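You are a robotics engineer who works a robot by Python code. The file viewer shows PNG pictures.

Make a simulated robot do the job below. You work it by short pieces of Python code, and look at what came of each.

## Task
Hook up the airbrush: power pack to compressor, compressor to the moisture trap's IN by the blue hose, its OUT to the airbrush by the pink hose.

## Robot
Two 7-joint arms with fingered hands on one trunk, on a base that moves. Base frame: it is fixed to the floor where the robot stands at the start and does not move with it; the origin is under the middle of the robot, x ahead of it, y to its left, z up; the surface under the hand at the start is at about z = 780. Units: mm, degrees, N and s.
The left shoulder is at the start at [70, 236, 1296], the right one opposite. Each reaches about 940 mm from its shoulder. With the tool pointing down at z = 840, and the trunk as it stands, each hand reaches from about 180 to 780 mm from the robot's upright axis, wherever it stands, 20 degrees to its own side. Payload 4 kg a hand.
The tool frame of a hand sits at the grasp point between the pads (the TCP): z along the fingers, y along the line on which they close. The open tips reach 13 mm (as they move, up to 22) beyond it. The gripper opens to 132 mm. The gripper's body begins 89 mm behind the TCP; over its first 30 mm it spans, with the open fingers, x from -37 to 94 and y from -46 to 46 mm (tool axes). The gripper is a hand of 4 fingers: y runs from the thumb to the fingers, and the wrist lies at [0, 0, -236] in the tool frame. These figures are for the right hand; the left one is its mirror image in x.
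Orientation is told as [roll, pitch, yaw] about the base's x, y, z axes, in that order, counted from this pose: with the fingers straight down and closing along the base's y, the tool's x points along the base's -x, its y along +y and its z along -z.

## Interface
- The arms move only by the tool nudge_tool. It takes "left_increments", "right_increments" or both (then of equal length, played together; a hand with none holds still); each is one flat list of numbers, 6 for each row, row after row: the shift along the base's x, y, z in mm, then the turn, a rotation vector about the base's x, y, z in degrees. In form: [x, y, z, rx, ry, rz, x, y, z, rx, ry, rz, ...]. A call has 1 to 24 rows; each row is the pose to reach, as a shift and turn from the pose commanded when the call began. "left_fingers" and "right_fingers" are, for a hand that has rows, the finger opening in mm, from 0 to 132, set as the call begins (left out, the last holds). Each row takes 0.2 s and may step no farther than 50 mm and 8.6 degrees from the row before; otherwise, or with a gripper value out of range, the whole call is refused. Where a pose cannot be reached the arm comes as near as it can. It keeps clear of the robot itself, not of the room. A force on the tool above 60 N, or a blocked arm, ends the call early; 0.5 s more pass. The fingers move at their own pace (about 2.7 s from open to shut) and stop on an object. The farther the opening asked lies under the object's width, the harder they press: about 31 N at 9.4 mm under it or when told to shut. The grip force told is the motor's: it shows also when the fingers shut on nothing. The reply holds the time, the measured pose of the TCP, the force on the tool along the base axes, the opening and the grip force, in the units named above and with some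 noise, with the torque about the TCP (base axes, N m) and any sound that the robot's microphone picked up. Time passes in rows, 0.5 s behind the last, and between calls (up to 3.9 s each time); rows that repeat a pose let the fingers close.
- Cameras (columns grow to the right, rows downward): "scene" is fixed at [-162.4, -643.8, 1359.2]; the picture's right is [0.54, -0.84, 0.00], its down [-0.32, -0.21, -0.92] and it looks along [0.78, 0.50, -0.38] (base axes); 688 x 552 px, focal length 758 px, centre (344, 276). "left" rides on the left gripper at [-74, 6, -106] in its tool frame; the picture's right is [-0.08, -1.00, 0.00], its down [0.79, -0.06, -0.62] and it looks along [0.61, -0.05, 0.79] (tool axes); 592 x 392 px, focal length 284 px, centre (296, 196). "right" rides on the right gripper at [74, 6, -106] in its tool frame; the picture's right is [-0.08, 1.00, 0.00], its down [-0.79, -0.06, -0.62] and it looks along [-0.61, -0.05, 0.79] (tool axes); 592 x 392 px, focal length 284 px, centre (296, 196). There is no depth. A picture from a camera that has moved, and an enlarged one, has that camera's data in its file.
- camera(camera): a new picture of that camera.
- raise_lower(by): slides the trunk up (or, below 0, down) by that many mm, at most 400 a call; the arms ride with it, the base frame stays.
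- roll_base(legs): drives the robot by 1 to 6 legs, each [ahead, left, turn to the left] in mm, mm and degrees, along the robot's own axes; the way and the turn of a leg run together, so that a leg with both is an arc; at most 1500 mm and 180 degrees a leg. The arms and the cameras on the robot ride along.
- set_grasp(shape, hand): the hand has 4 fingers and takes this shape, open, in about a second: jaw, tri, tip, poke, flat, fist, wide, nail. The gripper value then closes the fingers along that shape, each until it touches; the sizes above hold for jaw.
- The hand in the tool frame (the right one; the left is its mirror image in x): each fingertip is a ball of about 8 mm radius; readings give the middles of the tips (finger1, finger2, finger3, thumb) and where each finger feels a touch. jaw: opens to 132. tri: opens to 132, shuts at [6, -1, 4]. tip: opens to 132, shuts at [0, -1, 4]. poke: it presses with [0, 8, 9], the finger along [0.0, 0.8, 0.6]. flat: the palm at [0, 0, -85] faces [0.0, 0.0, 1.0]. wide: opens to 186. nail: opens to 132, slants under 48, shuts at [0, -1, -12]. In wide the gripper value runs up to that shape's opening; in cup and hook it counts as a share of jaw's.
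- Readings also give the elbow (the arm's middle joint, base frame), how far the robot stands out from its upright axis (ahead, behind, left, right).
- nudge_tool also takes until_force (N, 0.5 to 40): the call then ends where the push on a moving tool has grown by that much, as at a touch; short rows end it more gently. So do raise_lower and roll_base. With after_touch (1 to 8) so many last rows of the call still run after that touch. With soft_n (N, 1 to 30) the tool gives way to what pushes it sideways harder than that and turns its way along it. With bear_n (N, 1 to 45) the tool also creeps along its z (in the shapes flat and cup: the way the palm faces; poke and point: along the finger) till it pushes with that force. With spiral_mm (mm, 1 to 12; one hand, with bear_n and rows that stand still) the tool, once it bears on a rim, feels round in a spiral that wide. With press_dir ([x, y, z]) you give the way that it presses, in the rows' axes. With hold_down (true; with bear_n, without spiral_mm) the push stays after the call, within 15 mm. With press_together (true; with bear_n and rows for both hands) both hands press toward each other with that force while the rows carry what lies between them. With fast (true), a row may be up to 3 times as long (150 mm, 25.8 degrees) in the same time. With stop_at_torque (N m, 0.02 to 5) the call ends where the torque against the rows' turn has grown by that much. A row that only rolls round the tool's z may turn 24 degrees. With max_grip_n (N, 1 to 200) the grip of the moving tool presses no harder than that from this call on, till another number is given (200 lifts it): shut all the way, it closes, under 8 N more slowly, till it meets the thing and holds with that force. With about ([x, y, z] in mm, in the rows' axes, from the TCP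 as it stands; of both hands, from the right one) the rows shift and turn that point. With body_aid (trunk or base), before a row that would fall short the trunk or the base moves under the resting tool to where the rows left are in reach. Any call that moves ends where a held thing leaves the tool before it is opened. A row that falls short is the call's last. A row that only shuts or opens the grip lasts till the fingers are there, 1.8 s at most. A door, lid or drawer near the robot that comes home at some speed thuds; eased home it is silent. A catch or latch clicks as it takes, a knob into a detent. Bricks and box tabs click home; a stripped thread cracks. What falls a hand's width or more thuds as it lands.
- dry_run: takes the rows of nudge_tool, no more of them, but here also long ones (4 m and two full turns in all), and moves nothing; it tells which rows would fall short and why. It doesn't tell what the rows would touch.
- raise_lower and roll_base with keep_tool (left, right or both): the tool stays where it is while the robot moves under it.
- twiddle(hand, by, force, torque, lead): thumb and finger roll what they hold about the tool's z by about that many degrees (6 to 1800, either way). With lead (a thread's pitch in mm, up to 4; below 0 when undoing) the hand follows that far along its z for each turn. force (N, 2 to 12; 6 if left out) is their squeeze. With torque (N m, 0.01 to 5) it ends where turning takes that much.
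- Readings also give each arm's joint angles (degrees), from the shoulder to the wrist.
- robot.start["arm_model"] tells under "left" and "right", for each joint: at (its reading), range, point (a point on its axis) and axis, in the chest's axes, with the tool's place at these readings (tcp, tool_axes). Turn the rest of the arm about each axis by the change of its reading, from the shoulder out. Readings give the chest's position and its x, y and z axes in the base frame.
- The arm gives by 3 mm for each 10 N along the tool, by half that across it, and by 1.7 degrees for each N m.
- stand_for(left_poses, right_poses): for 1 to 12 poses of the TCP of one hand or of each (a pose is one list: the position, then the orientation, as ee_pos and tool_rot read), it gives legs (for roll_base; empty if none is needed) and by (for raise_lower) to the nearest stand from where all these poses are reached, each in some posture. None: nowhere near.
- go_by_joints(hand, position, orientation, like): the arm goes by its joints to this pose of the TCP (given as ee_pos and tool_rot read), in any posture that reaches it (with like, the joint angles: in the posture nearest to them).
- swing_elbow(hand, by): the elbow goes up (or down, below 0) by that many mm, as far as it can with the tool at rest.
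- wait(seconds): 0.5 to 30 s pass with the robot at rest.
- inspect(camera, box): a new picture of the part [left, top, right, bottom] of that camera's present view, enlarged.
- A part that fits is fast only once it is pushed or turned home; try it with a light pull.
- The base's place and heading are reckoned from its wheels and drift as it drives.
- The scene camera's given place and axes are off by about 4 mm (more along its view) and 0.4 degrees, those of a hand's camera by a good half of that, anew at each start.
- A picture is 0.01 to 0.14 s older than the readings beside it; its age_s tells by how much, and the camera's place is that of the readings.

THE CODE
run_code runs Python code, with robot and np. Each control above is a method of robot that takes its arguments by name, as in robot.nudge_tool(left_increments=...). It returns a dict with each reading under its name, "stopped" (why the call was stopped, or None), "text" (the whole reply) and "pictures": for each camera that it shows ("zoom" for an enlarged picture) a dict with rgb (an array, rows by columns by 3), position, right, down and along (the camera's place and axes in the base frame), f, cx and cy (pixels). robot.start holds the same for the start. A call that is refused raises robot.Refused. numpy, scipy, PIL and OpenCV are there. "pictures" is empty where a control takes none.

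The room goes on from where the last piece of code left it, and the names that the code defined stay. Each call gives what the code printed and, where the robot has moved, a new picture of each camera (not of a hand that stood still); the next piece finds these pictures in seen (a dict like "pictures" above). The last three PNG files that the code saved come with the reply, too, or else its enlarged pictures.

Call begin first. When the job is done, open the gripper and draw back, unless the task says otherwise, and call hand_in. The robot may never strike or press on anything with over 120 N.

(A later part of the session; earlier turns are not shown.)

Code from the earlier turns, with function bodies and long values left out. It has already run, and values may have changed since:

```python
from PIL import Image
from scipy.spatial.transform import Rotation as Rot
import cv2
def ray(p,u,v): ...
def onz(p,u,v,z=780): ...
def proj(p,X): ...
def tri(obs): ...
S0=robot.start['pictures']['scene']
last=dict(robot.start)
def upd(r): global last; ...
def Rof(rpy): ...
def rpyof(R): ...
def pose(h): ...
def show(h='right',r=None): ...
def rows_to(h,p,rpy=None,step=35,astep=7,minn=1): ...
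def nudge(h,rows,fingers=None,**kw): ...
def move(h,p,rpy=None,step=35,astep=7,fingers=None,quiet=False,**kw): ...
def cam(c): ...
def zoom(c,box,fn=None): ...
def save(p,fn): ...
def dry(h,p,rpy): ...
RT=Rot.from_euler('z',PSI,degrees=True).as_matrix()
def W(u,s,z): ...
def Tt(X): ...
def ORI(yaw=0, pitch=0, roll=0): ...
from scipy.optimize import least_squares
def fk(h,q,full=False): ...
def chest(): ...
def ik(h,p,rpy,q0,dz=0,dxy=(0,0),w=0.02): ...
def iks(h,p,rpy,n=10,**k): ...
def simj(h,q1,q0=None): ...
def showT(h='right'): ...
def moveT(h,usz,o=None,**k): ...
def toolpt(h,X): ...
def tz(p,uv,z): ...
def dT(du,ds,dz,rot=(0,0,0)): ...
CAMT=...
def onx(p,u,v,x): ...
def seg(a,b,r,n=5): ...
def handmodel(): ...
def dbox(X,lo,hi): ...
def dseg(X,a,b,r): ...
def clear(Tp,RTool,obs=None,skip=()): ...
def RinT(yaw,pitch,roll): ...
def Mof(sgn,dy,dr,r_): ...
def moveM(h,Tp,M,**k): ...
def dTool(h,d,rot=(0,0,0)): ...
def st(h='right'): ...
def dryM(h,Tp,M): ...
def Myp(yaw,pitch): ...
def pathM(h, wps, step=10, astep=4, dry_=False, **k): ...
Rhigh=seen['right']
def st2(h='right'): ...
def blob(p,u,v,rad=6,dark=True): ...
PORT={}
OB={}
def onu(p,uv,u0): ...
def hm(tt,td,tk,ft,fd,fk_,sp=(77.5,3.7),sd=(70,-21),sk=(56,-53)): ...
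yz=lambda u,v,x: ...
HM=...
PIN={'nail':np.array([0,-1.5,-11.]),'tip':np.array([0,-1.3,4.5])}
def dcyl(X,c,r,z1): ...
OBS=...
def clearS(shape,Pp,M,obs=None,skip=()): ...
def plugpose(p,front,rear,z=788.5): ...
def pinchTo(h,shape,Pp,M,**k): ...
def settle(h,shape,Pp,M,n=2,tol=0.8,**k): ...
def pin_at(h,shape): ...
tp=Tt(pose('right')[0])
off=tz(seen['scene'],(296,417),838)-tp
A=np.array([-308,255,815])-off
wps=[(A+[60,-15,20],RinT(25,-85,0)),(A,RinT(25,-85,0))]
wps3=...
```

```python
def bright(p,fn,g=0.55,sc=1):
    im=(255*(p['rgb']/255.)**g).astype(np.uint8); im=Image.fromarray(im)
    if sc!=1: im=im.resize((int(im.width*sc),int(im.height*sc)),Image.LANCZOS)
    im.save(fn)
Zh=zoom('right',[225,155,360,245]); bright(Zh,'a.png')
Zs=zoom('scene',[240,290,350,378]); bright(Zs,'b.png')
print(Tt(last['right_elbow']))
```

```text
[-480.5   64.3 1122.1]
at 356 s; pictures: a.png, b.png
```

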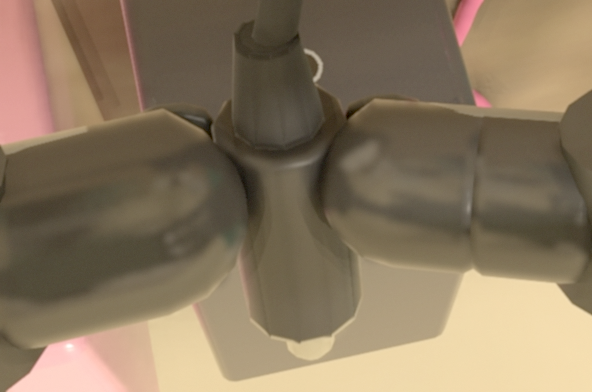

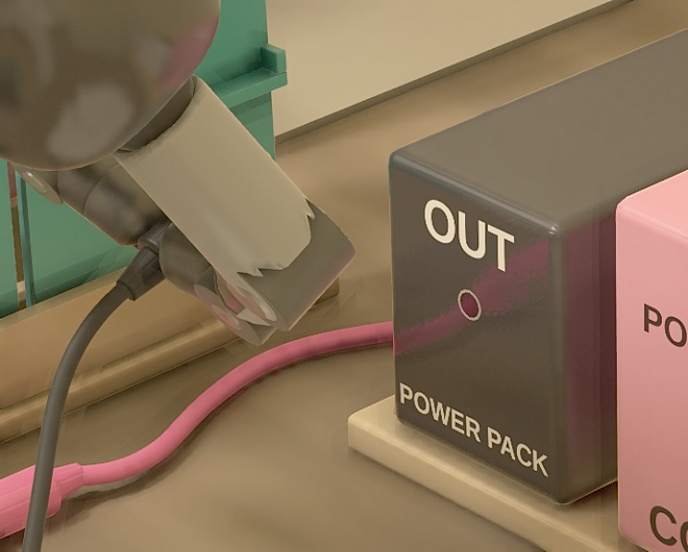

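```python
def totool(p,h='right'):
    P,R=pose(h); q=dict(p); q['position']=R.T@(p['position']-P)
    for k in ('right','down','along'): q[k]=R.T@p[k]
    return q
def plugrings(rear,d,L=26.3,r=6.5,pl=9.7,pr=2.75):
    d=d/np.linalg.norm(d); e1=np.cross(d,[0,1,0]);e1/=np.linalg.norm(e1);e2=np.cross(d,e1);t=np.linspace(0,2*np.pi,48)
    ring=lambda x,rr:rear+d*x+rr*(np.outer(np.cos(t),e1)+np.outer(np.sin(t),e2))
    return dict(rel=ring(-10,3.1),rear=ring(0,r),front=ring(L,r),pin=ring(L+pl-1.8,pr),pin2=ring(L+pl,pr*0.55))
def projN(p,X):
    X=X-p['position'];z=X@p['along'];return np.c_[p['cx']+p['f']*(X@p['right'])/z,p['cy']+p['f']*(X@p['down'])/z]
def dvec(th,ps): return np.array([-np.cos(np.radians(th))*np.cos(np.radians(ps)),np.sin(np.radians(ps)),np.sin(np.radians(th))*np.cos(np.radians(ps))])
def fitplug(Zt,ob,fn='a.png',prior=True,**dims):
    def f(x):
        R_={k:projN(Zt,v) for k,v in plugrings(x[:3],dvec(x[3],x[4]),**dims).items()}; R_['pin']=np.vstack([R_['pin'],R_['pin2']]); e=[]
        for k,v in ob.items():
            n,w=k.split('_');U=R_[n]
            e.append({'l':U[:,0].min(),'r':U[:,0].max(),'b':U[:,1].max(),'t':U[:,1].min(),'x':(U[:,0].min()+U[:,0].max())/2,'y':(U[:,1].min()+U[:,1].max())/2}[w]-v)
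        d=dvec(x[3],x[4]); c=x[:3]+d*(0-x[0])/d[0]
        if prior: e+= [(c[2]+7.5)*1.0]
        return np.array(e)
    s=least_squares(f,[6,-1.5,-8,15,0]); x=s.x; d=dvec(x[3],x[4]); c=x[:3]+d*(0-x[0])/d[0]
    print('rear',x[:3],'theta %.1f psi %.1f'%(x[3],x[4]),'axis at x=0',c,'res',s.fun)
    im=(255*(Zt['rgb']/255.)**0.55).astype(np.uint8).copy()
    for k,v in plugrings(x[:3],d,**dims).items(): cv2.polylines(im,[np.round(projN(Zt,v)*8).astype(np.int32)],True,(0,255,0),1,cv2.LINE_AA,3)
    Image.fromarray(im).save(fn); return x[:3],d
Zt=totool(Zh)
ob=dict(rel_x=267,rel_y=38,rear_l=212,rear_r=345,rear_b=170,front_l=247,front_r=361,front_b=343,pin_b=360,pin_x=310)
rear,dpl=fitplug(Zt,ob); fitplug(Zt,ob,'b.png',prior=False)
def calib_scene(Zs,uv,Xt):
    q=dict(Zs); e=np.array(uv)-proj(Zs,W(*Xt)); q['cx']=Zs['cx']+e[0]; q['cy']=Zs['cy']+e[1]; print('scene shift px',e); return q
Zsc=calib_scene(Zs,(469,304),PORT['PP'])
X,e=tri([(Zsc,127,287),(Zh,267,38)]); print('relief end by scene',toolpt('right',X),e,'model',rear-10*dpl)
```

```text
rear [  4.8  -3.3 -10. ] theta 6.3 psi 0.8 axis at x=0 [ 0.  -3.3 -9.5] res [-0.2  2.  -0.   0.3 -2.1 -1.   0.8 -0.3  0.3  0.1 -2. ]
rear [  5.3  -3.3 -10.7] theta 6.6 psi 0.8 axis at x=0 [  0.   -3.2 -10.1] res [-0.2  1.6 -0.5  0.8 -1.7 -1.3  1.1 -0.   0.1  0.1]
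scene shift px [ -8.7 -24.3]
relief end by scene [ 17.2  -3.3 -14.1] [array([ 0.4, -1.8]), array([-2.1, -4.7])] model [ 14.7  -3.5 -11.1]
at 356 s; pictures: a.png, b.png
```

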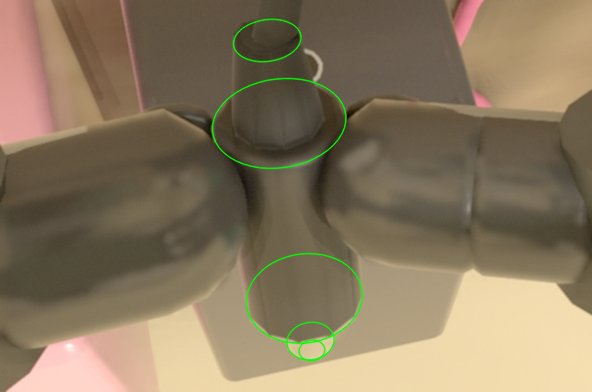

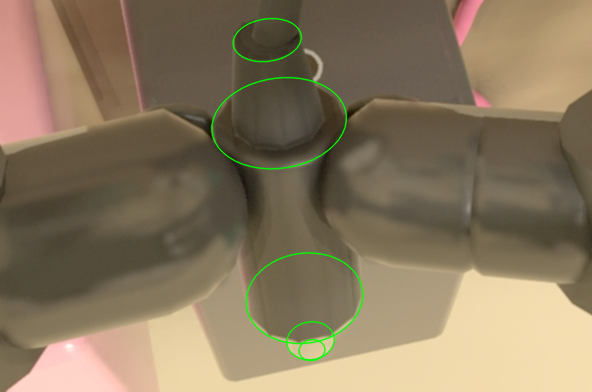

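```python
def Mplug(dpl,roll,yaw=0,pitch=0):
    # tool orientation (table frame) that lays the plug axis along +u, rolled about it
    th=np.degrees(np.arctan2(dpl[2],-dpl[0])); M=RinT(0,-th,0); a=M@dpl
    rv=np.cross(a,[1,0,0]); M=Rot.from_rotvec(rv/max(1e-9,np.linalg.norm(rv))*np.arcsin(np.linalg.norm(rv))).as_matrix()@M
    return Rot.from_euler('z',yaw,degrees=True).as_matrix()@Rot.from_euler('y',pitch,degrees=True).as_matrix()@Rot.from_euler('x',roll,degrees=True).as_matrix()@M
def clear_port(k,rear,dpl,M,gap=0,L=26.3,shape='nail'):
    T_=PORT[k]-[gap,0,0]-M@(rear+L*dpl); return clearS(shape,T_+M@PIN[shape],M)
for ro in range(0,50,5): print(ro,clear_port('PP',rear,dpl,Mplug(dpl,ro)),end=' ')
r=upd(robot.raise_lower(by=-150,keep_tool='right')); print(r['stopped']); st()
Mi=Mplug(dpl,20); tipT=rear+36*dpl
def tipTo(h,Xt,M,tipT,step=6,n=2,tol=0.7):
    for i in range(n):
        p,R=pose(h); e=np.array(Xt)-Tt(p+R@tipT)
        if i>0 and np.linalg.norm(e)<tol: break
        rows=rows_to(h,W(*(np.array(Xt)-M@tipT)),rpyof(RT@M),step,4); r=nudge(h,(rows+[rows[-1]])[:24])
    p,R=pose(h); print('tip at',Tt(p+R@tipT),r['stopped'],[l for l in r['text'].split('\n') if 'short' in l])
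dryM('right',PORT['PP']-Mi@tipT+[10,0,0],Mi)
tipTo('right',PORT['PP']-[20,0,0],Mi,tipT); st(); print(last['right_joint angles'])
Zh=zoom('right',[215,160,380,270]); bright(Zh,'a.png')
Zs=zoom('scene',[255,300,350,376]); bright(Zs,'b.png')
```

```text
0 (9.8, 'PP') 5 (9.9, 'PP') 10 (9.7, 'PP') 15 (9.4, 'PP') 20 (9.3, 'PP') 25 (9.3, 'PP') 30 (9.3, 'PP') 35 (5.0, 'comp') 40 (-0.0, 'comp') 45 (-3.8, 'comp') None
t 358.6 T [-83.5 338.7 885.3] w 6.3 g 4.2 tips [0.4, 9.8, -11.4] [0.5, -14.4, -13.2] touch [None, [-1.0, 4.9, -8.2], None, [-2.4, -6.4, -7.1]] F [-0.4  0.4  0.6] None
right [644.6 -51.7 829.3] [ 20.1  -5.6 -15.2] -> every row is in reach
tip at [-14.6 344.4 838.7] None []
t 363.0 T [-44.7 350.6 830.9] w 6.3 g 4.3 tips [0.4, 9.8, -11.4] [0.5, -14.4, -13.2] touch [None, [-0.6, 5.0, -8.3], None, [-1.8, -6.4, -6.6]] F [ 0.4 -0.3 -0.1] None
[41.3, -10.1, 0.8, 52.7, -67.8, -78.2, -14.0]
at 363 s; pictures: scene, right, left, a.png, b.png
```

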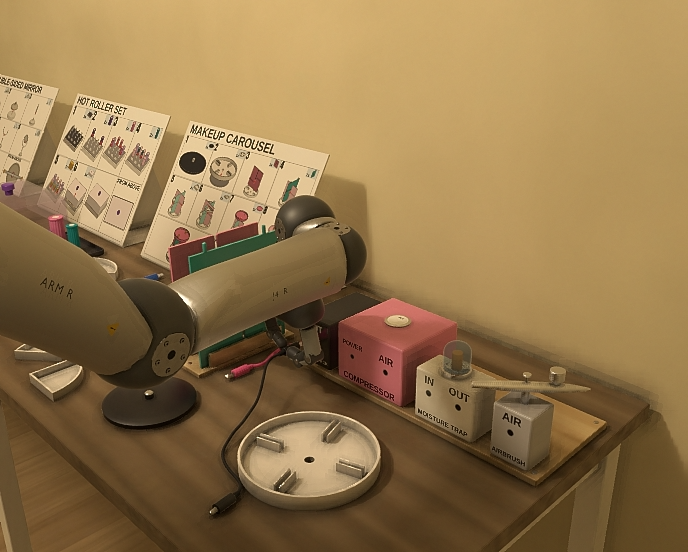

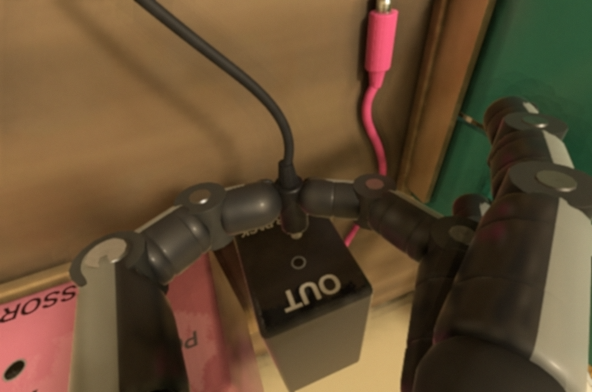

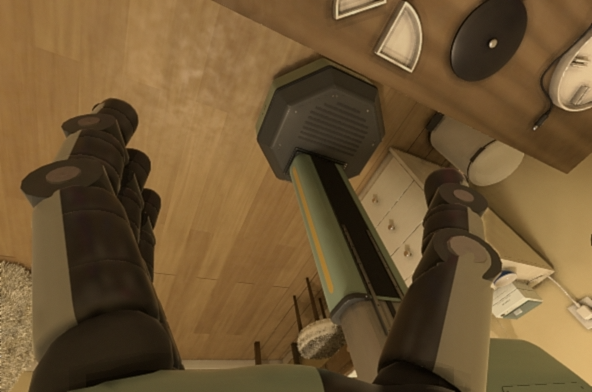

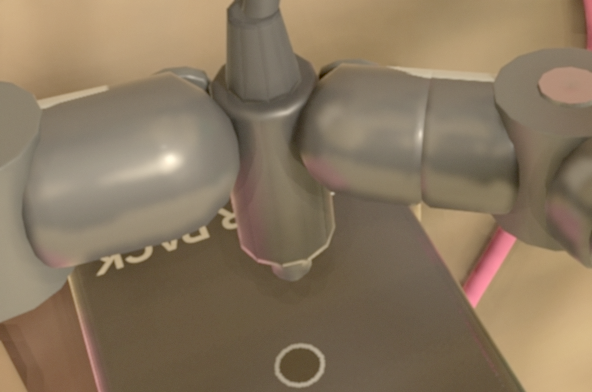

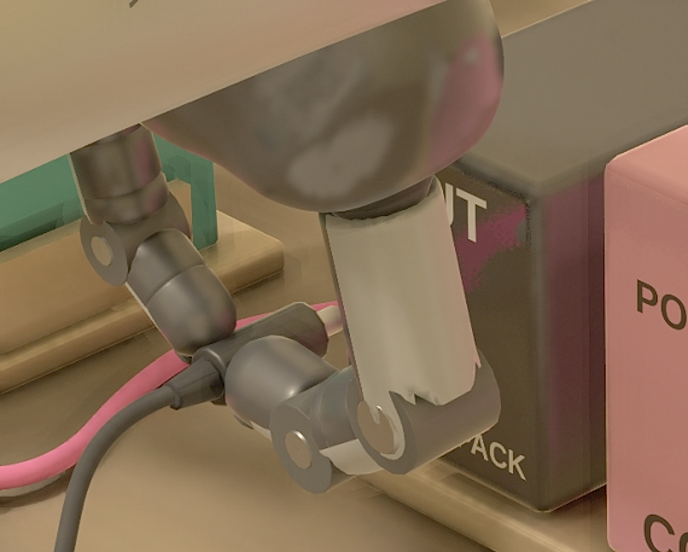

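```python
print('port by ray',onu(Zh,(300,365),PORT['PP'][0]))
X,e=tri(OB['PP']+[(Zh,300,365)]); print('port tri',Tt(X),np.array(e).ravel())
Zt=totool(Zh)
def scene_c(Zs):
    q=dict(Zs); k=Zs['f']/Zsc['f']; q['cx']=Zs['cx']-8.7*k; q['cy']=Zs['cy']-24.3*k; return q
Zq=scene_c(Zs)
for n,x,uv in [('rel',-10,(173,395)),('rear',0,(208,372)),('front',26.3,(313,327))]:
    p,R=pose('right'); Xm=p+R@(rear+x*dpl); print(n,'model in scene',proj(Zq,Xm),'seen',uv,'in hand',proj(Zh,Xm))
print(Zq['f']/((W(*PORT['PP'])-Zq['position'])@Zq['along']),'px/mm')
ob=dict(rel_x=254,rear_l=211,rear_r=317,rear_b=117,front_l=239,front_r=334,front_b=266,pin_b=280,pin_x=292)
r2,d2=fitplug(Zt,ob)
```

```text
port by ray [  6.3 344.7 840.9]
port tri [  7.5 346.1 837.4] [ -0.9   1.3   0.1   0.2  -0.9   1.4   0.8 -16.3]
rel model in scene [192.5 385.4] seen (173, 395) in hand [238.6  19.9]
rear model in scene [230.8 368.3] seen (208, 372) in hand [249.4  86.7]
front model in scene [329.2 324.4] seen (313, 327) in hand [272.6 229.9]
4.853301582301101 px/mm
rear [ 3.9 -1.7 -7.8] theta 4.2 psi 1.2 axis at x=0 [ 0.  -1.6 -7.5] res [-0.2 -0.7  1.   0.4  0.5 -0.5 -1.6  1.1 -0.  -0. ]
at 363 s; pictures: a.png
```

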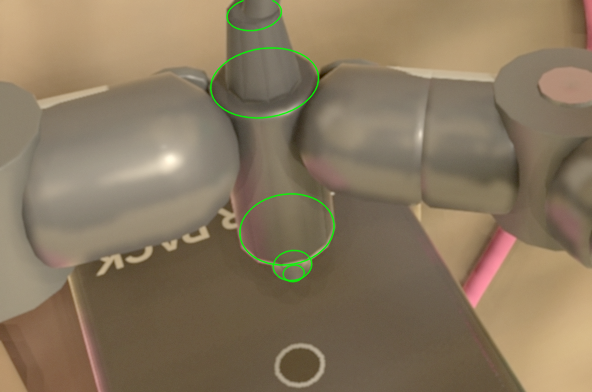

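```python
def totool(p,h='right'):
    q=dict(p)
    for k in ('position','right','down','along'): q[k]=CAMT[k]
    return q
def toT(p,h='right'):
    # picture re-posed in the table frame from the latest reading
    P,R=pose(h); q=dict(p); q['position']=Tt(P+R@CAMT['position'])
    for k in ('right','down','along'): q[k]=RT.T@R@CAMT[k]
    return q
def portray(Z,uv,u0):
    o,d=ray(toT(Z),*uv); return o+d*(u0-o[0])/d[0]
rear,dpl=fitplug(totool(Zh),ob); tipT=rear+36*dpl
p,R=pose('right'); print('tip',Tt(p+R@tipT),'dir',(RT.T@R@dpl).round(3).tolist())
Pt=portray(Zh,(300,365),11); print(Pt)
Mi=Mplug(dpl,20)
tipTo('right',Pt-[13,0,0],Mi,tipT); st()
Zh=zoom('right',[240,185,350,259]); bright(Zh,'a.png')
Zs=zoom('scene',[265,305,345,369]); bright(Zs,'b.png')
```

```text
rear [ 4.5 -2.8 -7.3] theta 4.6 psi 1.1 axis at x=0 [ 0.  -2.7 -7. ] res [-0.2 -0.9  1.2  0.4  0.3 -0.3 -1.4  1.  -0.   0.5]
tip [-14.1 345.5 837.5] dir [1.0, -0.006, 0.031]
[ 11.  344.6 836.4]
tip at [ -2.3 344.  835.6] None []
t 365.7 T [-33.1 349.2 830.1] w 6.3 g 5.0 tips [0.4, 9.8, -11.4] [0.5, -14.4, -13.2] touch [None, [-1.7, 4.0, -7.9], None, [-1.7, -7.5, -7.4]] F [-0.1 -0.5  0.6] None
at 366 s; pictures: scene, right, a.png, b.png
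```

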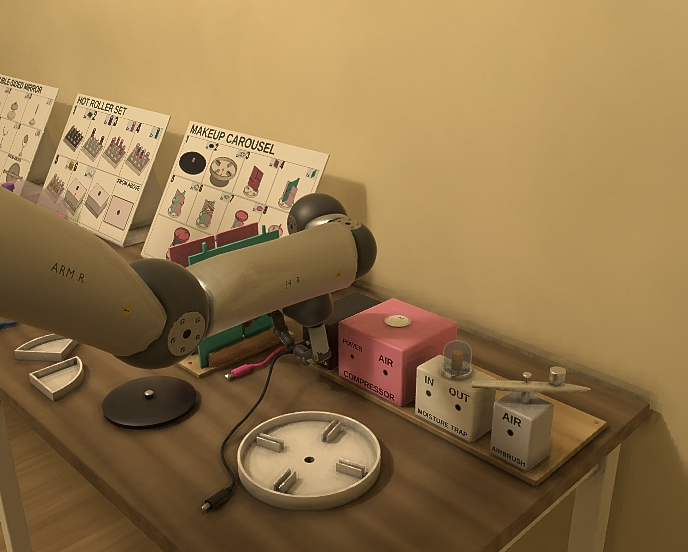

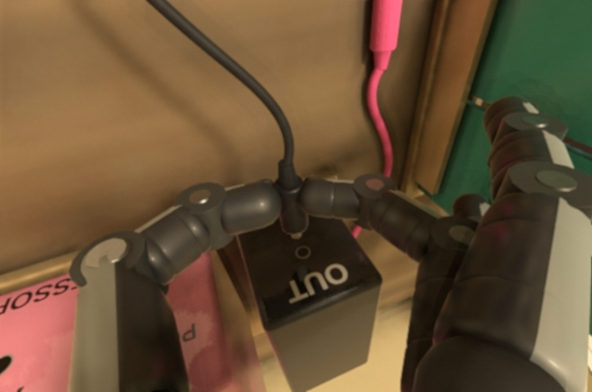

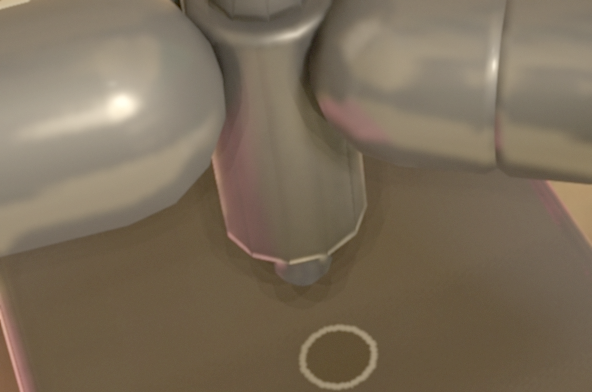

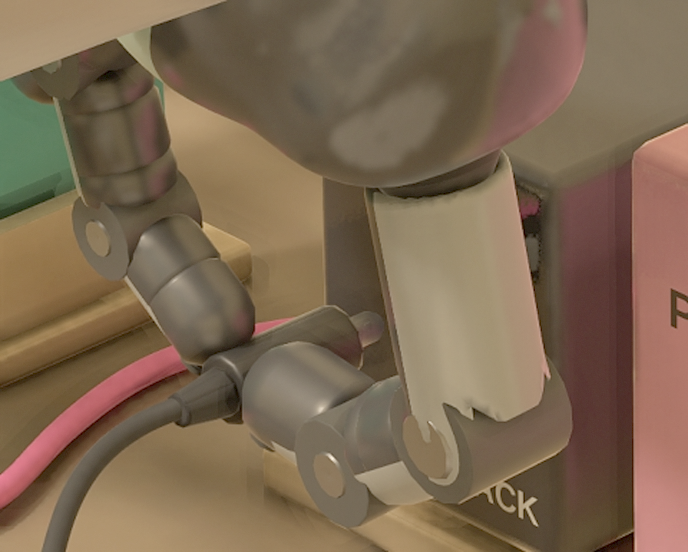

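```python
Zs0=Zsc.copy(); Zs0['cx']=Zsc['cx']+8.7; Zs0['cy']=Zsc['cy']+24.3
Xp,e1=tri([(Zh,338,356),(Zs0,469,304)]); Xt,e2=tri([(Zh,303,268),(Zs,380,324)]); Xf,e3=tri([(Zh,294,205),(Zs,344,338)])
print('port',Tt(Xp),e1,'tip',Tt(Xt),e2,'front',Tt(Xf),e3,'off',Tt(Xp)-Tt(Xt),Tt(Xp)-Tt(Xf))
print(portray(Zh,(338,356),11), proj(totool(Zh),tipT), proj(totool(Zh),rear+26.3*dpl), toolpt('right',Xt),tipT)
```

```text
port [  1.2 344.  845.2] [array([3.3, 8.3]), array([-1.3,  3.5])] tip [-12.  342.1 844.3] [array([1.7, 5.6]), array([-1.3,  3. ])] front [-20.5 342.1 844.6] [array([1.8, 7.4]), array([-1.9,  3.5])] off [13.3  1.9  0.9] [21.7  1.9  0.6]
[ 11.  345.8 836.5] [305. 273.] [294.8 205.9] [-22.3  -1.2 -14. ] [-31.4  -2.1  -4.5]
at 366 s; pictures: none, as the robot has not moved
```

```python
Pt=np.array([11,345.8,836.5])
tipTo('right',Pt-[6,0,0],Mi,tipT,step=3,n=3,tol=0.5)
Zh=zoom('right',[240,185,350,259]); bright(Zh,'a.png')
p,R=pose('right'); e=Pt-Tt(p+R@tipT)
r=nudge('right',[dT(1.5*(i+1),e[1]*min(1,(i+1)/2),e[2]*min(1,(i+1)/2)) for i in range(12)],until_force=3); st()
p,R=pose('right'); print('tip',Tt(p+R@tipT),[l for l in r['text'].split('\n') if 'sound' in l or 'click' in l])
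Zh=zoom('right',[240,185,350,259]); bright(Zh,'b.png')
Zs=zoom('scene',[265,305,345,369]); bright(Zs,'c.png')
```

```text
tip at [  5.4 346.  836.5] None []
t 369.7 T [-16.6 350.6 829.9] w 5.2 g 6.5 tips [-0.8, 9.8, -9.8] [0.5, -14.4, -13.2] touch [None, [-0.4, 5.5, -6.6], None, [-1.8, -7.5, -6.4]] F [ 0.3  0.3 -0.1] stopped in row 8 (right hand): the force on the tool changed by as much as was asked; the commanded pose now lies on the row's line, as far along as the tool got
tip [ 14.3 345.9 835.5] []
at 370 s; pictures: scene, right, a.png, b.png, c.png
```

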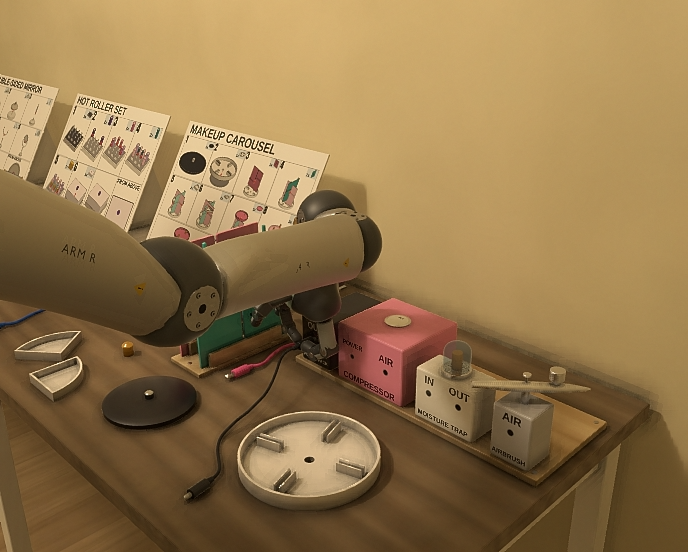

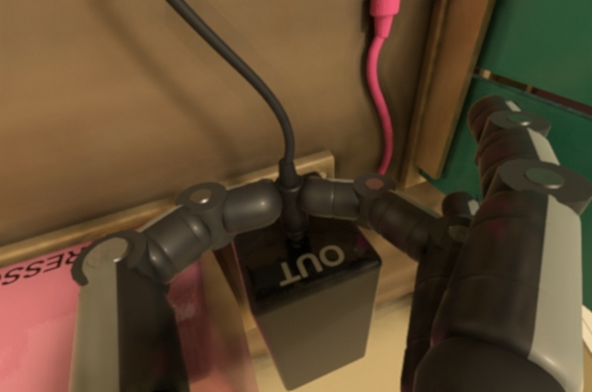

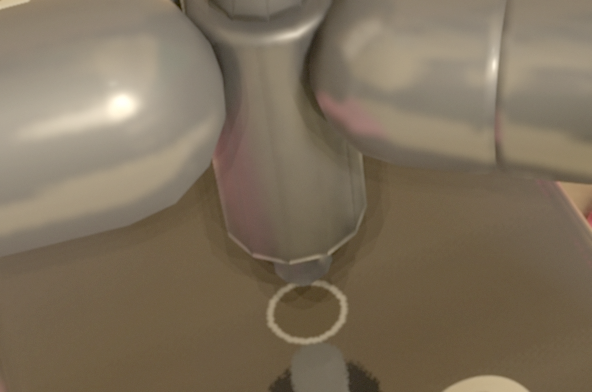

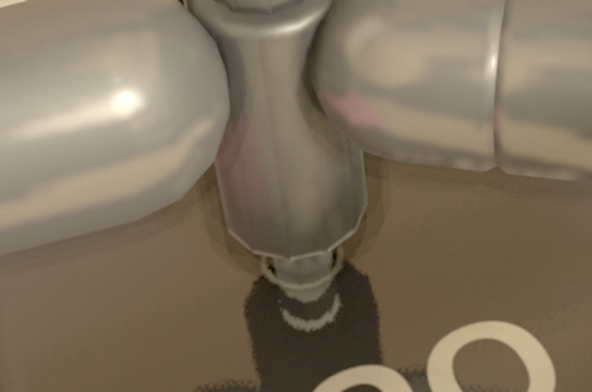

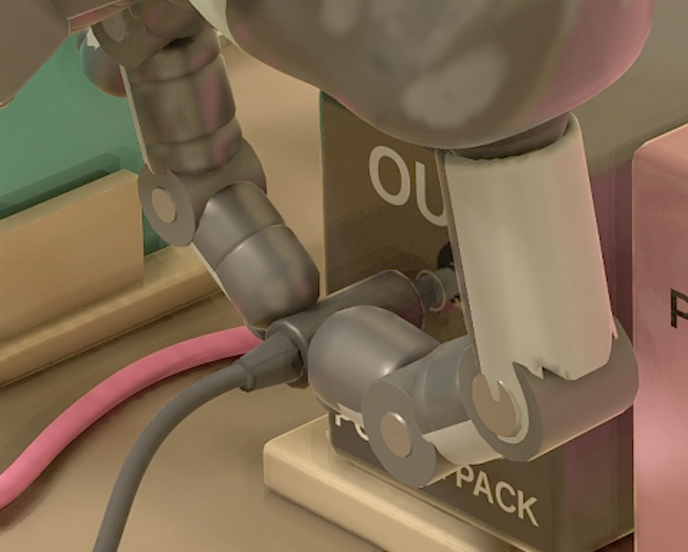

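```python
def extra(r): 
    x=[l for l in r['text'].split('\n') if any(w in l for w in ('sound','click','heard','short','thud'))]
    if x: print('   >>',x)
for k in range(3):
    r=nudge('right',[dT(1,0,0),dT(2,0,0),dT(3,0,0),dT(3,0,0),dT(3,0,0)],until_force=12); st(); extra(r)
    p,R=pose('right'); print('tip',Tt(p+R@tipT))
    if r['stopped']: break
Zh=zoom('right',[240,165,350,259]); bright(Zh,'b.png')
Zs=zoom('scene',[265,305,345,369]); bright(Zs,'c.png')
```

```text
t 371.2 T [-15.7 351.4 829.2] w 5.5 g 10.0 tips [0.1, 9.5, -10.9] [0.5, -14.4, -13.2] touch [None, [2.0, 4.3, -4.8], None, [-1.7, -7.6, -5.3]] F [-5.  -0.8 -0.2] None
tip [ 15.2 346.7 834.8]
t 372.4 T [-14.7 350.7 828.8] w 5.4 g 10.1 tips [0.1, 9.5, -10.9] [0.5, -14.4, -13.2] touch [None, [1.0, 4.6, -5.1], None, [-0.2, -6.4, -6.1]] F [-6.9 -0.2 -0.2] None
tip [ 16.2 346.  834.4]
t 373.6 T [-11.2 350.8 828.4] w 5.5 g 9.9 tips [0.1, 9.5, -10.9] [0.5, -14.4, -13.2] touch [None, [1.3, 4.9, -5.8], None, [-1.0, -7.2, -7.6]] F [-8.2 -1.2 -0.3] None
tip [ 19.7 346.  834. ]
at 374 s; pictures: scene, right, b.png, c.png
```

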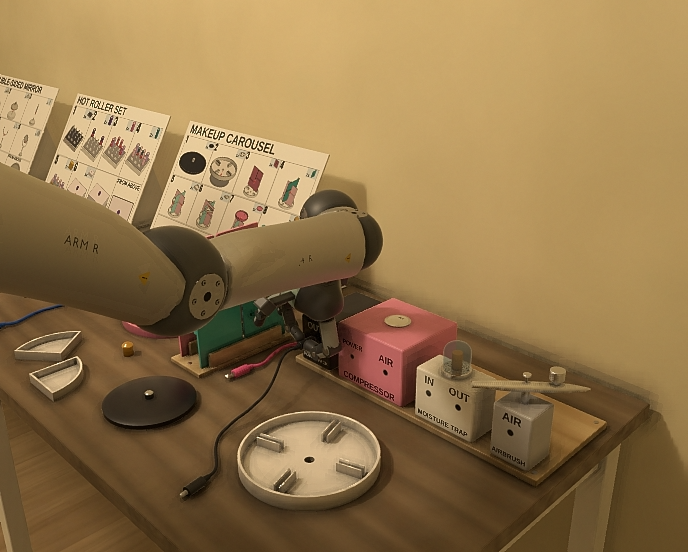

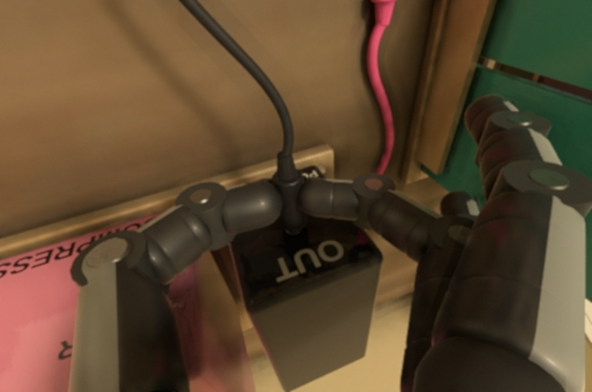

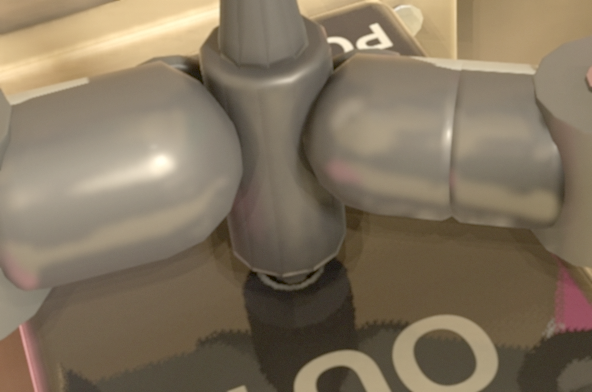

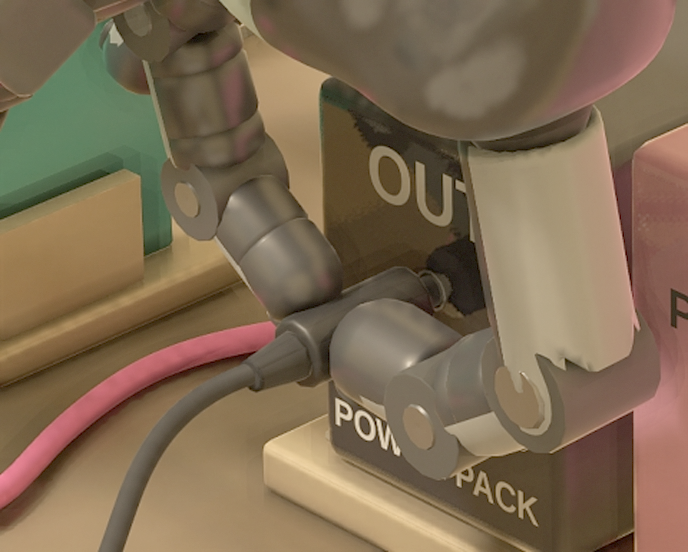

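```python
r=nudge('right',[dT(-1,0,1)]*4,fingers=0,max_grip_n=24); st2()
for k in range(3):
    r=nudge('right',[dT(1,0,0),dT(2,0,0),dT(2.5,0,0),dT(2.5,0,0),dT(2.5,0,0)],until_force=15); st(); extra(r)
    p,R=pose('right'); print('tip',Tt(p+R@tipT))
    if r['stopped']: break
Zh=zoom('right',[240,165,350,259]); bright(Zh,'b.png')
Zs=zoom('scene',[265,305,345,369]); bright(Zs,'c.png')
```

```text
t 374.8 T [-11.4 351.6 828.6] w 3.7 g 23.5 tips [0.1, 10.0, -9.8] [-0.1, -14.1, -11.8] touch [None, [0.0, 5.1, -4.5], None, [-2.2, -7.0, -4.8]] F [-6.3 -1.1 -1.4] None
    spare [23.4, 78.7, 3.9] [-22.5, 79.2, 3.0]
t 376.0 T [-10.6 350.4 829.8] w 3.5 g 23.6 tips [0.1, 10.0, -9.8] [-0.1, -14.1, -11.8] touch [None, [-0.9, 5.1, -4.3], None, [-2.0, -6.6, -4.9]] F [-10.7  -0.9  -0.9] None
tip [ 20.3 345.7 835.2]
t 377.6 T [ -7.2 351.5 830. ] w 3.5 g 23.2 tips [0.1, 10.0, -9.8] [-0.1, -14.1, -11.8] touch [None, [-1.0, 5.5, -5.2], None, [-1.9, -7.0, -4.8]] F [-8.3 -0.5 -1.7] None
   >> ['heard: snap']
tip [ 23.7 346.7 835.5]
t 379.3 T [ -7.5 352.1 828.8] w 3.5 g 24.1 tips [0.1, 10.0, -9.8] [-0.1, -14.1, -11.8] touch [None, [-0.7, 5.8, -4.2], None, [-2.6, -7.2, -5.9]] F [-13.2  -0.8  -0.4] None
tip [ 23.4 347.4 834.3]
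at 380 s; pictures: scene, right, b.png, c.png
```

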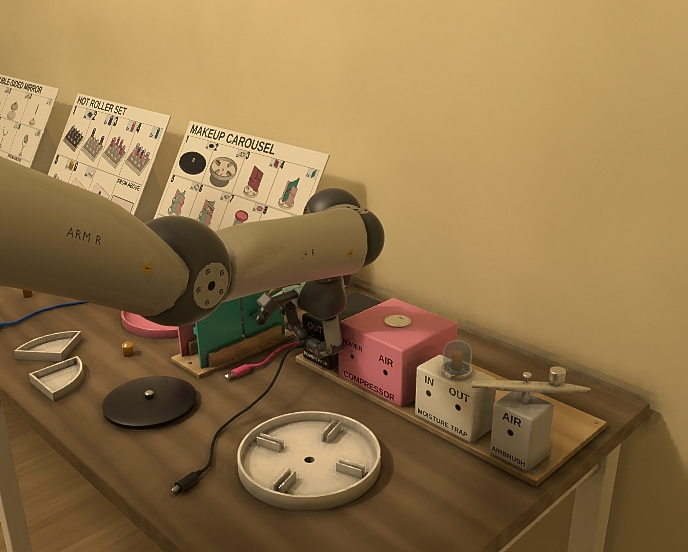

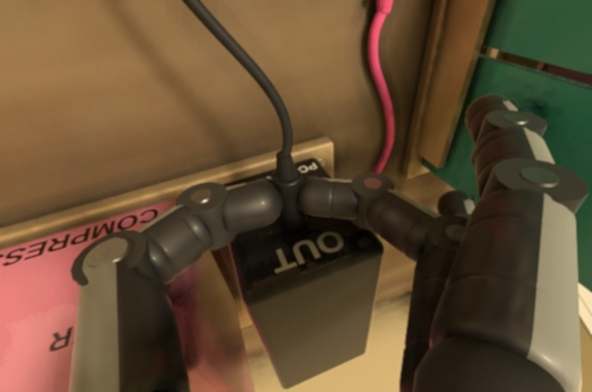

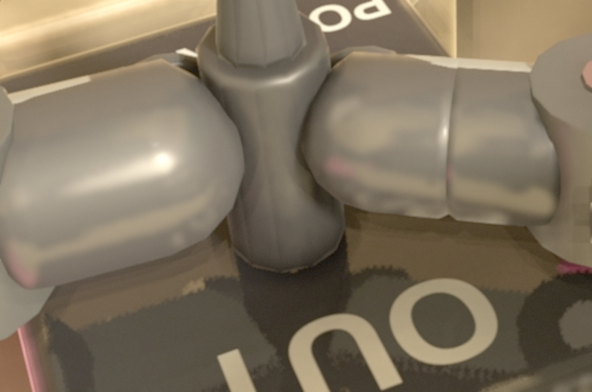

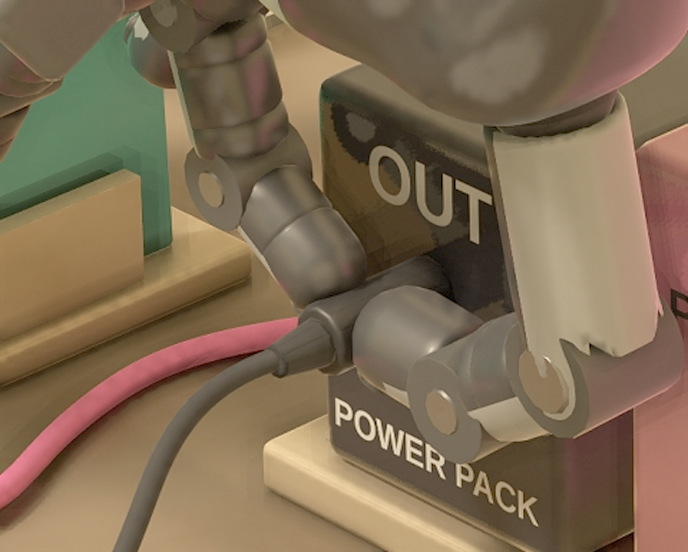

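```python
def fu(r=None):
    r=r or last; return RT.T@np.array(r.get('right_mean force',r['right_ft_force']))
def pulltest(target=3.0):
    for k in range(10):
        f=fu()[0]
        if f>target-0.7: break
        d=min(3,max(1,(target-f)*0.22)); nudge('right',[dT(-d,0,0)]*3); extra(last)
        print('u %.1f F'%Tt(pose('right')[0])[0],fu())
pulltest()
Zs=zoom('scene',[265,305,345,369]); bright(Zs,'c.png')
print('plate',tri([(S0,188,257),(Rhigh,12,183)]) if False else '', tz(S0,(286,331),794),tz(S0,(203,366),794),tz(S0,(200,377),782),tz(S0,(295,338),782))
print('plate by hand',tz(Rhigh,(103,130),794),tz(Rhigh,(128,205),794))
```

```text
u -7.5 F [-6.6  0.1 -2.3]
u -6.6 F [-0.5  0.6 -3.8]
u -6.7 F [ 2.9 -0.6 -5.3]
plate  [ 54.6 473.1 794. ] [-112.7  471.9  794. ] [-123.8  465.5  782. ] [ 63.7 461.2 782. ]
plate by hand [ 48.2 472.5 794. ] [-100.1  474.   794. ]
at 385 s; pictures: scene, c.png
```

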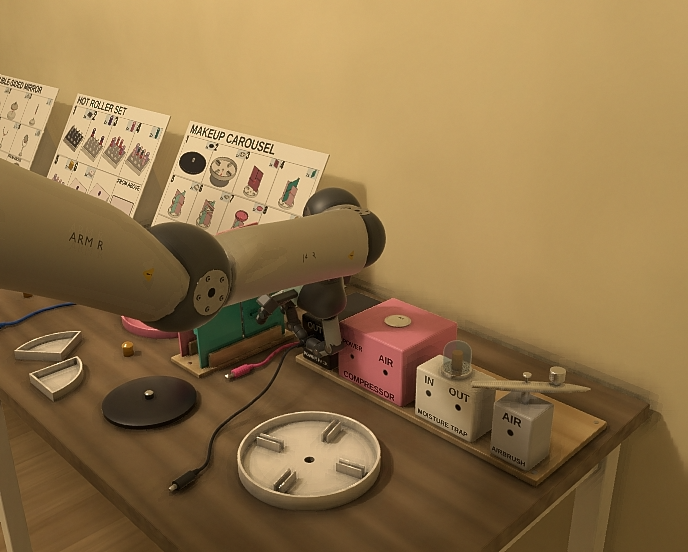

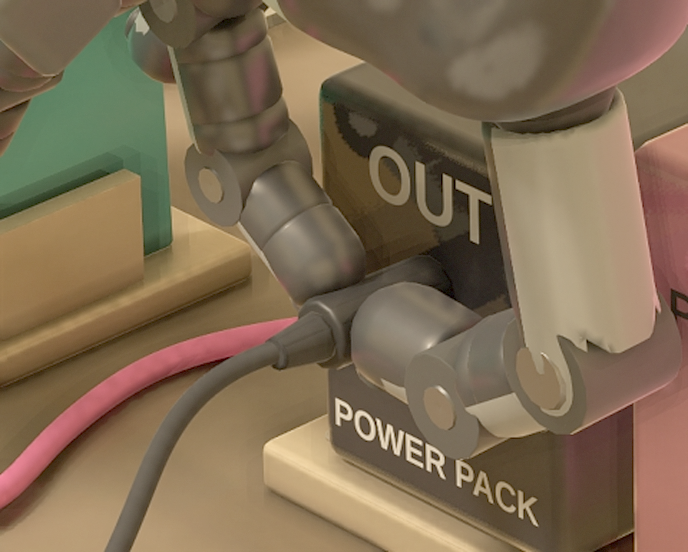

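```python
nudge('right',[dT(1,0,-1.5)]*2); print(fu())
nudge('right',[[0]*6]*3,fingers=24,max_grip_n=200); st2()
r=nudge('right',[dTool('right',(1.5*(i+1),0,-8*(i+1))) for i in range(5)],until_force=4); st()
moveT('right',(-110,290,930),(20,-15,10),step=20)
r=upd(robot.raise_lower(by=150)); print(r['right_joint angles'])
S=cam('scene'); a,b,yw=plugpose(S,(177,487),(193,477))
Mg=RinT(yw,-20,4); dryM('right',(a+b)/2+[0,0,70],RinT(110,-20,4))
```

```text
[ 1.7 -0.2 -3. ]
t 387.3 T [ -7.8 351.4 829.7] w 24.7 g 0.1 tips [-0.2, 20.4, -11.0] [0.5, -21.9, -12.5] touch None F [ 0.5 -0.4 -0.1] None
    spare [22.7, 99.6, -9.3] [-23.8, 102.8, -11.8]
t 389.3 T [-17.6 338.6 867.9] w 24.7 g 0.0 tips [-0.2, 20.4, -11.0] [0.5, -21.9, -12.5] touch None F [-0.2  0.2  0.1] None
right t 393.6 T [-109.4  286.9  931.2] rot [10.1, -15.3, 5.2] F(T) [-0.1  0.2  0.1] w 24.6 g 0.1 stop None
[85.0, 29.1, -92.8, 94.6, -67.2, -8.8, 44.7]
front [-298.9  260.3  788.5] rear [-274.7  262.8  788.5] len 24.4 yaw -174.1
right [358.5 -82.3 858.5] [  4.3 -19.9  96.2] -> every row is in reach
at 396 s; pictures: scene, right, left
```

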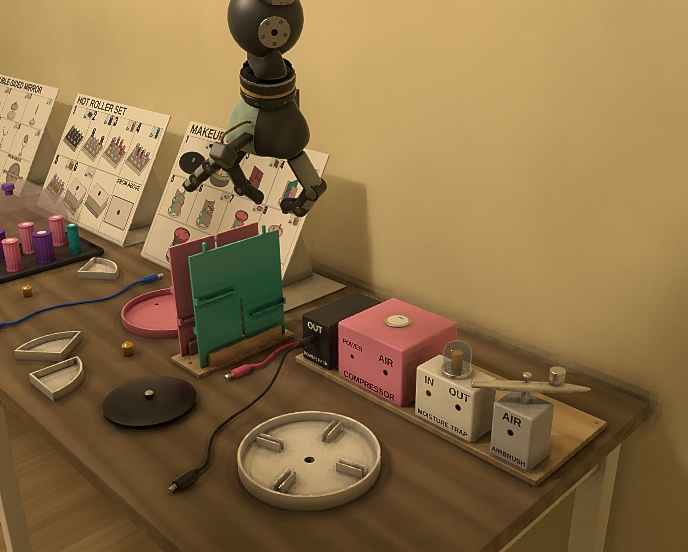

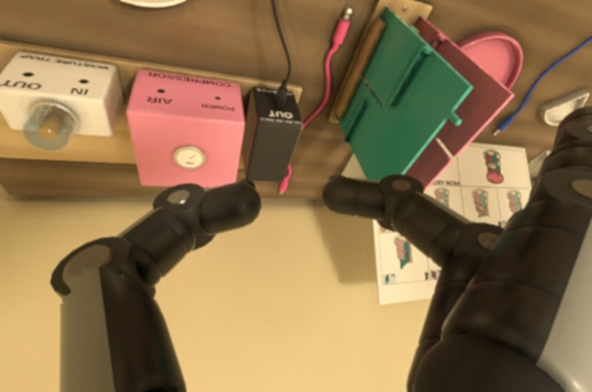

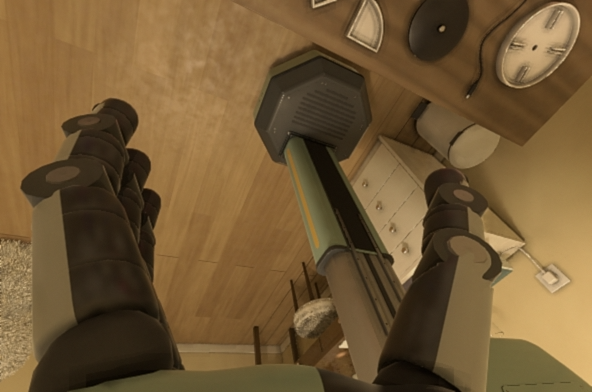

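```python
yw=yw%360; Pp=b+(a-b)/np.linalg.norm(a-b)*5
wps=[((-200,250,1000),RinT(100,-15,4)),(Pp+[0,0,90],RinT(yw,-22,4)),(Pp+[0,0,25],RinT(yw,-22,4))]
pathM('right',wps,step=30,astep=7,dry_=True)
pathM('right',wps,step=25,astep=7,fingers=22); nudge('right',[[0]*6]); print(last['right_joint angles'])
Z=zoom('right',[230,95,365,185]); bright(Z,'a.png')
```

```text
29 every row is in reach
end err [-2.  -1.   0.9] []
[70.7, -0.3, -129.8, 59.4, -60.7, 18.5, -119.9]
at 403 s; pictures: scene, right, a.png
```

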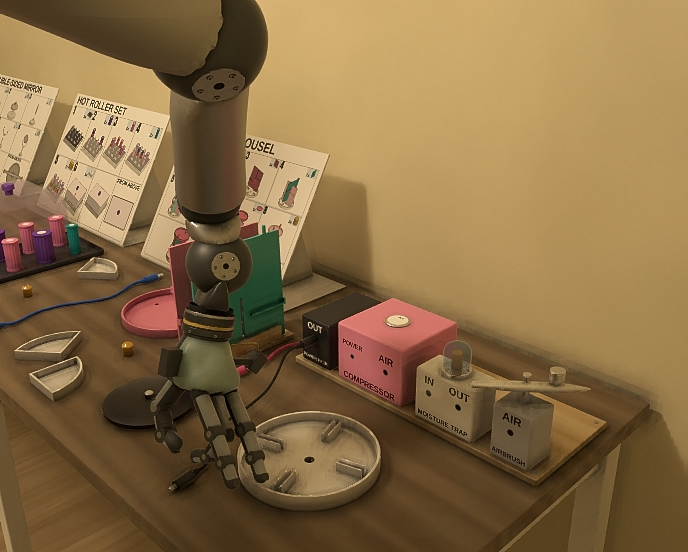

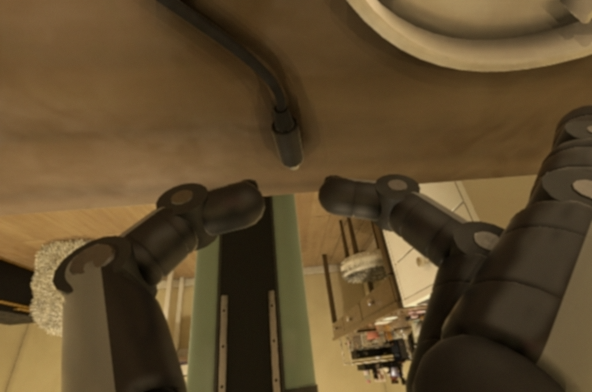

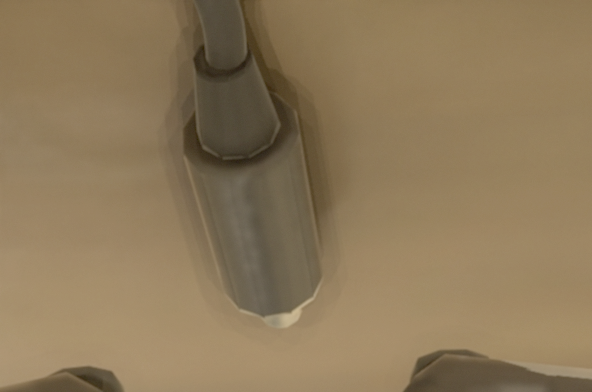

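```python
a,b,yw=plugpose(Z,(272,272),(241,130)); yw%=360
P=seen['right']; pts=np.array([tz(P,uv,804)[:2] for uv in [(349,0),(395,42),(440,64),(495,72),(550,65),(590,55)]]); print(pts)
s=least_squares(lambda c:np.hypot(*(pts-c).T)-93,[-153,183]); print(s.x,s.fun); DISH=s.x
OBS['dish']=lambda X:dcyl(X,DISH,93,804)
OBS['disc']=lambda X:dcyl(X,(-246,385),64,792)
HM['nailopen']=hm((-21,-12.5),(-44,-20),(-62,-51),(19,-11),(39,-21),(52,-52),sp=(102,-11.5),sd=(84.7,-26.3),sk=(61,-55.4)); PIN['nailopen']=PIN['nail']
Pp=b+(a-b)/np.linalg.norm(a-b)*5
for dy in (0,-5,-10):
    for th in (15,22): print(dy,th,[clearS(sh,Pp+[0,0,2],RinT(yw+dy,-th,4),skip=('table',)) for sh in ('nail','nailopen')])
```

```text
front [-296.7  260.1  788.5] rear [-271.7  263.9  788.5] len 25.3 yaw -171.5
[[-211.3  247.6]
 [-223.3  230.9]
 [-231.6  212.5]
 [-235.7  190.1]
 [-233.8  170.6]
 [-230.5  158.5]]
[-142.1  185.9] [-0.3 -0.2  0.3  0.6 -0.1 -0.5]
0 15 [(-4.9, 'dish'), (-7.7, 'dish')]
0 22 [(-6.6, 'dish'), (-8.9, 'dish')]
-5 15 [(1.0, 'dish'), (-0.6, 'dish')]
-5 22 [(-2.0, 'dish'), (-2.1, 'dish')]
-10 15 [(6.0, 'dish'), (6.9, 'dish')]
-10 22 [(3.4, 'dish'), (3.4, 'dish')]
at 403 s; pictures: none, as the robot has not moved
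```

```python
def pick(Pp,Mg,h='right',lift=20,op=20,g=5):
    settle(h,'nail',np.array(Pp)+[0,0,10],Mg,fingers=op)
    r=nudge(h,[dT(0,0,-1.5*(i+1)) for i in range(9)],until_force=2); st(h); print('  pinch',pin_at(h,'nail'))
    if pin_at(h,'nail')[2]>Pp[2]+4.5: print('STOPPED HIGH'); return False
    r=nudge(h,[[0]*6]*5,bear_n=4,press_dir=[0,0,-1]); print('  pinch',pin_at(h,'nail'),r.get(h+'_touch'))
    r=nudge(h,[[0]*6]*8,fingers=0,max_grip_n=g,bear_n=4,press_dir=[0,0,-1]); st2(h)
    r=nudge(h,[dT(0,0,lift/4*(i+1)) for i in range(4)]); st2(h)
    return bool(last.get(h+'_touch')) and not r['stopped']
Pp=b+(a-b)/np.linalg.norm(a-b)*6; Mg=RinT(yw-14,-21,5); print([clearS(sh,Pp+[0,0,2],Mg,skip=('table',)) for sh in ('nail','nailopen')])
ok=pick(Pp,Mg,op=21); print(ok)
Zh=zoom('right',[225,155,360,245]); bright(Zh,'a.png')
```

```text
[(9.1, 'disc'), (5.9, 'disc')]
pinch at [-276.7  261.3  799. ]
t 407.3 T [-282.2  260.5  780.6] w 21.8 g 0.0 tips [0.7, 19.3, -11.0] [-0.3, -20.1, -12.9] touch None F [0.3 0.1 0.6] stopped in row 9 (right hand): the force on the tool changed by as much as was asked; the commanded pose now lies on the row's line, as far along as the tool got
  pinch [-278.   262.4  790.7]
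  pinch [-276.5  262.7  789.7] [None, None, None, [5.8, -21.2, -4.7]]
t 410.7 T [-280.7  259.6  780.4] w 9.9 g 4.9 tips [0.1, 12.1, -11.3] [0.7, -15.3, -12.7] touch [[24.8, 94.9, -0.9], [-1.6, 5.9, -8.9], None, [1.8, -10.5, -11.3]] F [-0.2  0.1  3.8] None
    spare [22.4, 96.0, -6.9] [-23.6, 89.0, -2.3]
t 411.9 T [-279.8  261.8  800.5] w 8.7 g 2.7 tips [0.3, 12.4, -10.2] [-0.3, -15.5, -11.8] touch [None, [-0.2, 5.7, -9.1], None, [2.4, -7.5, -10.9]] F [ 0.1  0.1 -0.4] None
    spare [23.0, 90.9, -2.8] [-23.6, 89.0, -2.3]
True
at 412 s; pictures: scene, right, a.png
```

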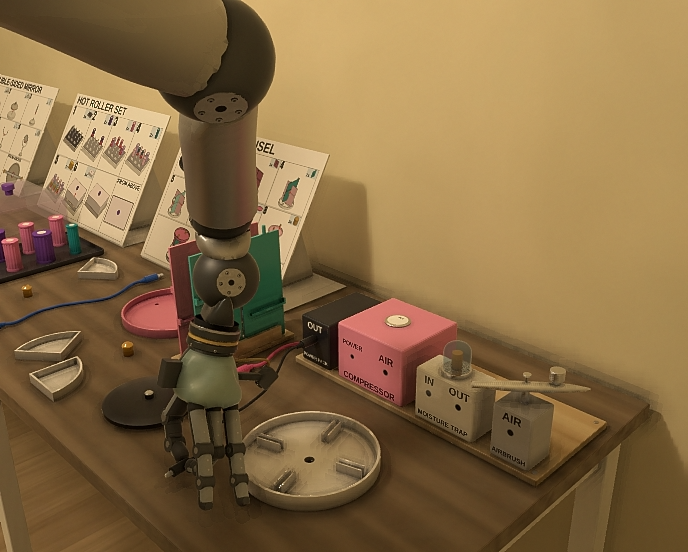

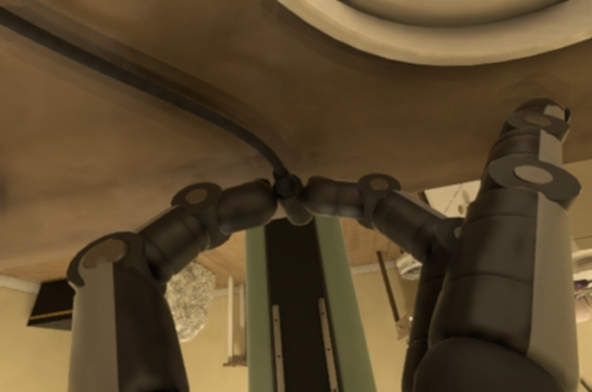

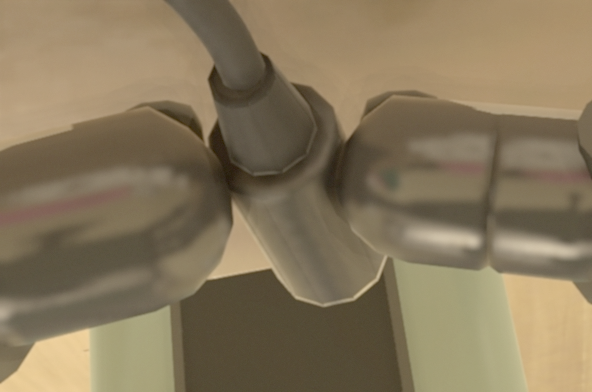

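```python
settle('right','nail',np.array([-281,260,797]),RinT(163,-21,5),n=1,step=5)
r=nudge('right',[dT(0,0,-1.5*(i+1)) for i in range(6)],until_force=2); st()
nudge('right',[[0]*6]*3,fingers=23,max_grip_n=200)
r=nudge('right',[dT(0,0,12*(i+1)) for i in range(3)]); Z=zoom('right',[225,70,360,160]); bright(Z,'a.png')
moveT('right',(-250,200,930),(160,-15,0),step=25)
o=iks('right',W(-281,260,830),ORI(177,-21,5),n=14)
```

```text
pinch at [-283.2  259.4  795.1]
t 414.3 T [-285.5  257.1  782.6] w 8.0 g 5.8 tips [0.3, 11.1, -10.8] [-0.2, -14.9, -13.0] touch [[25.6, 92.0, 2.2], [-1.0, 5.1, -4.4], None, [-2.1, -8.4, -5.4]] F [-0.2  0.3  0.4] stopped in row 4 (right hand): the force on the tool changed by as much as was asked; the commanded pose now lies on the row's line, as far along as the tool got
right t 419.4 T [-249.5  197.1  930.9] rot [-0.1, -15.1, 147.7] F(T) [-0.3 -0.2 -0.6] w 23.1 g 0.1 stop None
   [  68.8    4.7 -119.8   61.1  -66.4   12.3 -116.1] mg 18 elbow [ 306.5 -234.3 1297.5]
   [  12.1   -5.7  -23.9   72.5   18.1 -107.5  100.5] mg 7 elbow [ 102.3 -141.7 1107. ]
at 419 s; pictures: scene, right, a.png
```

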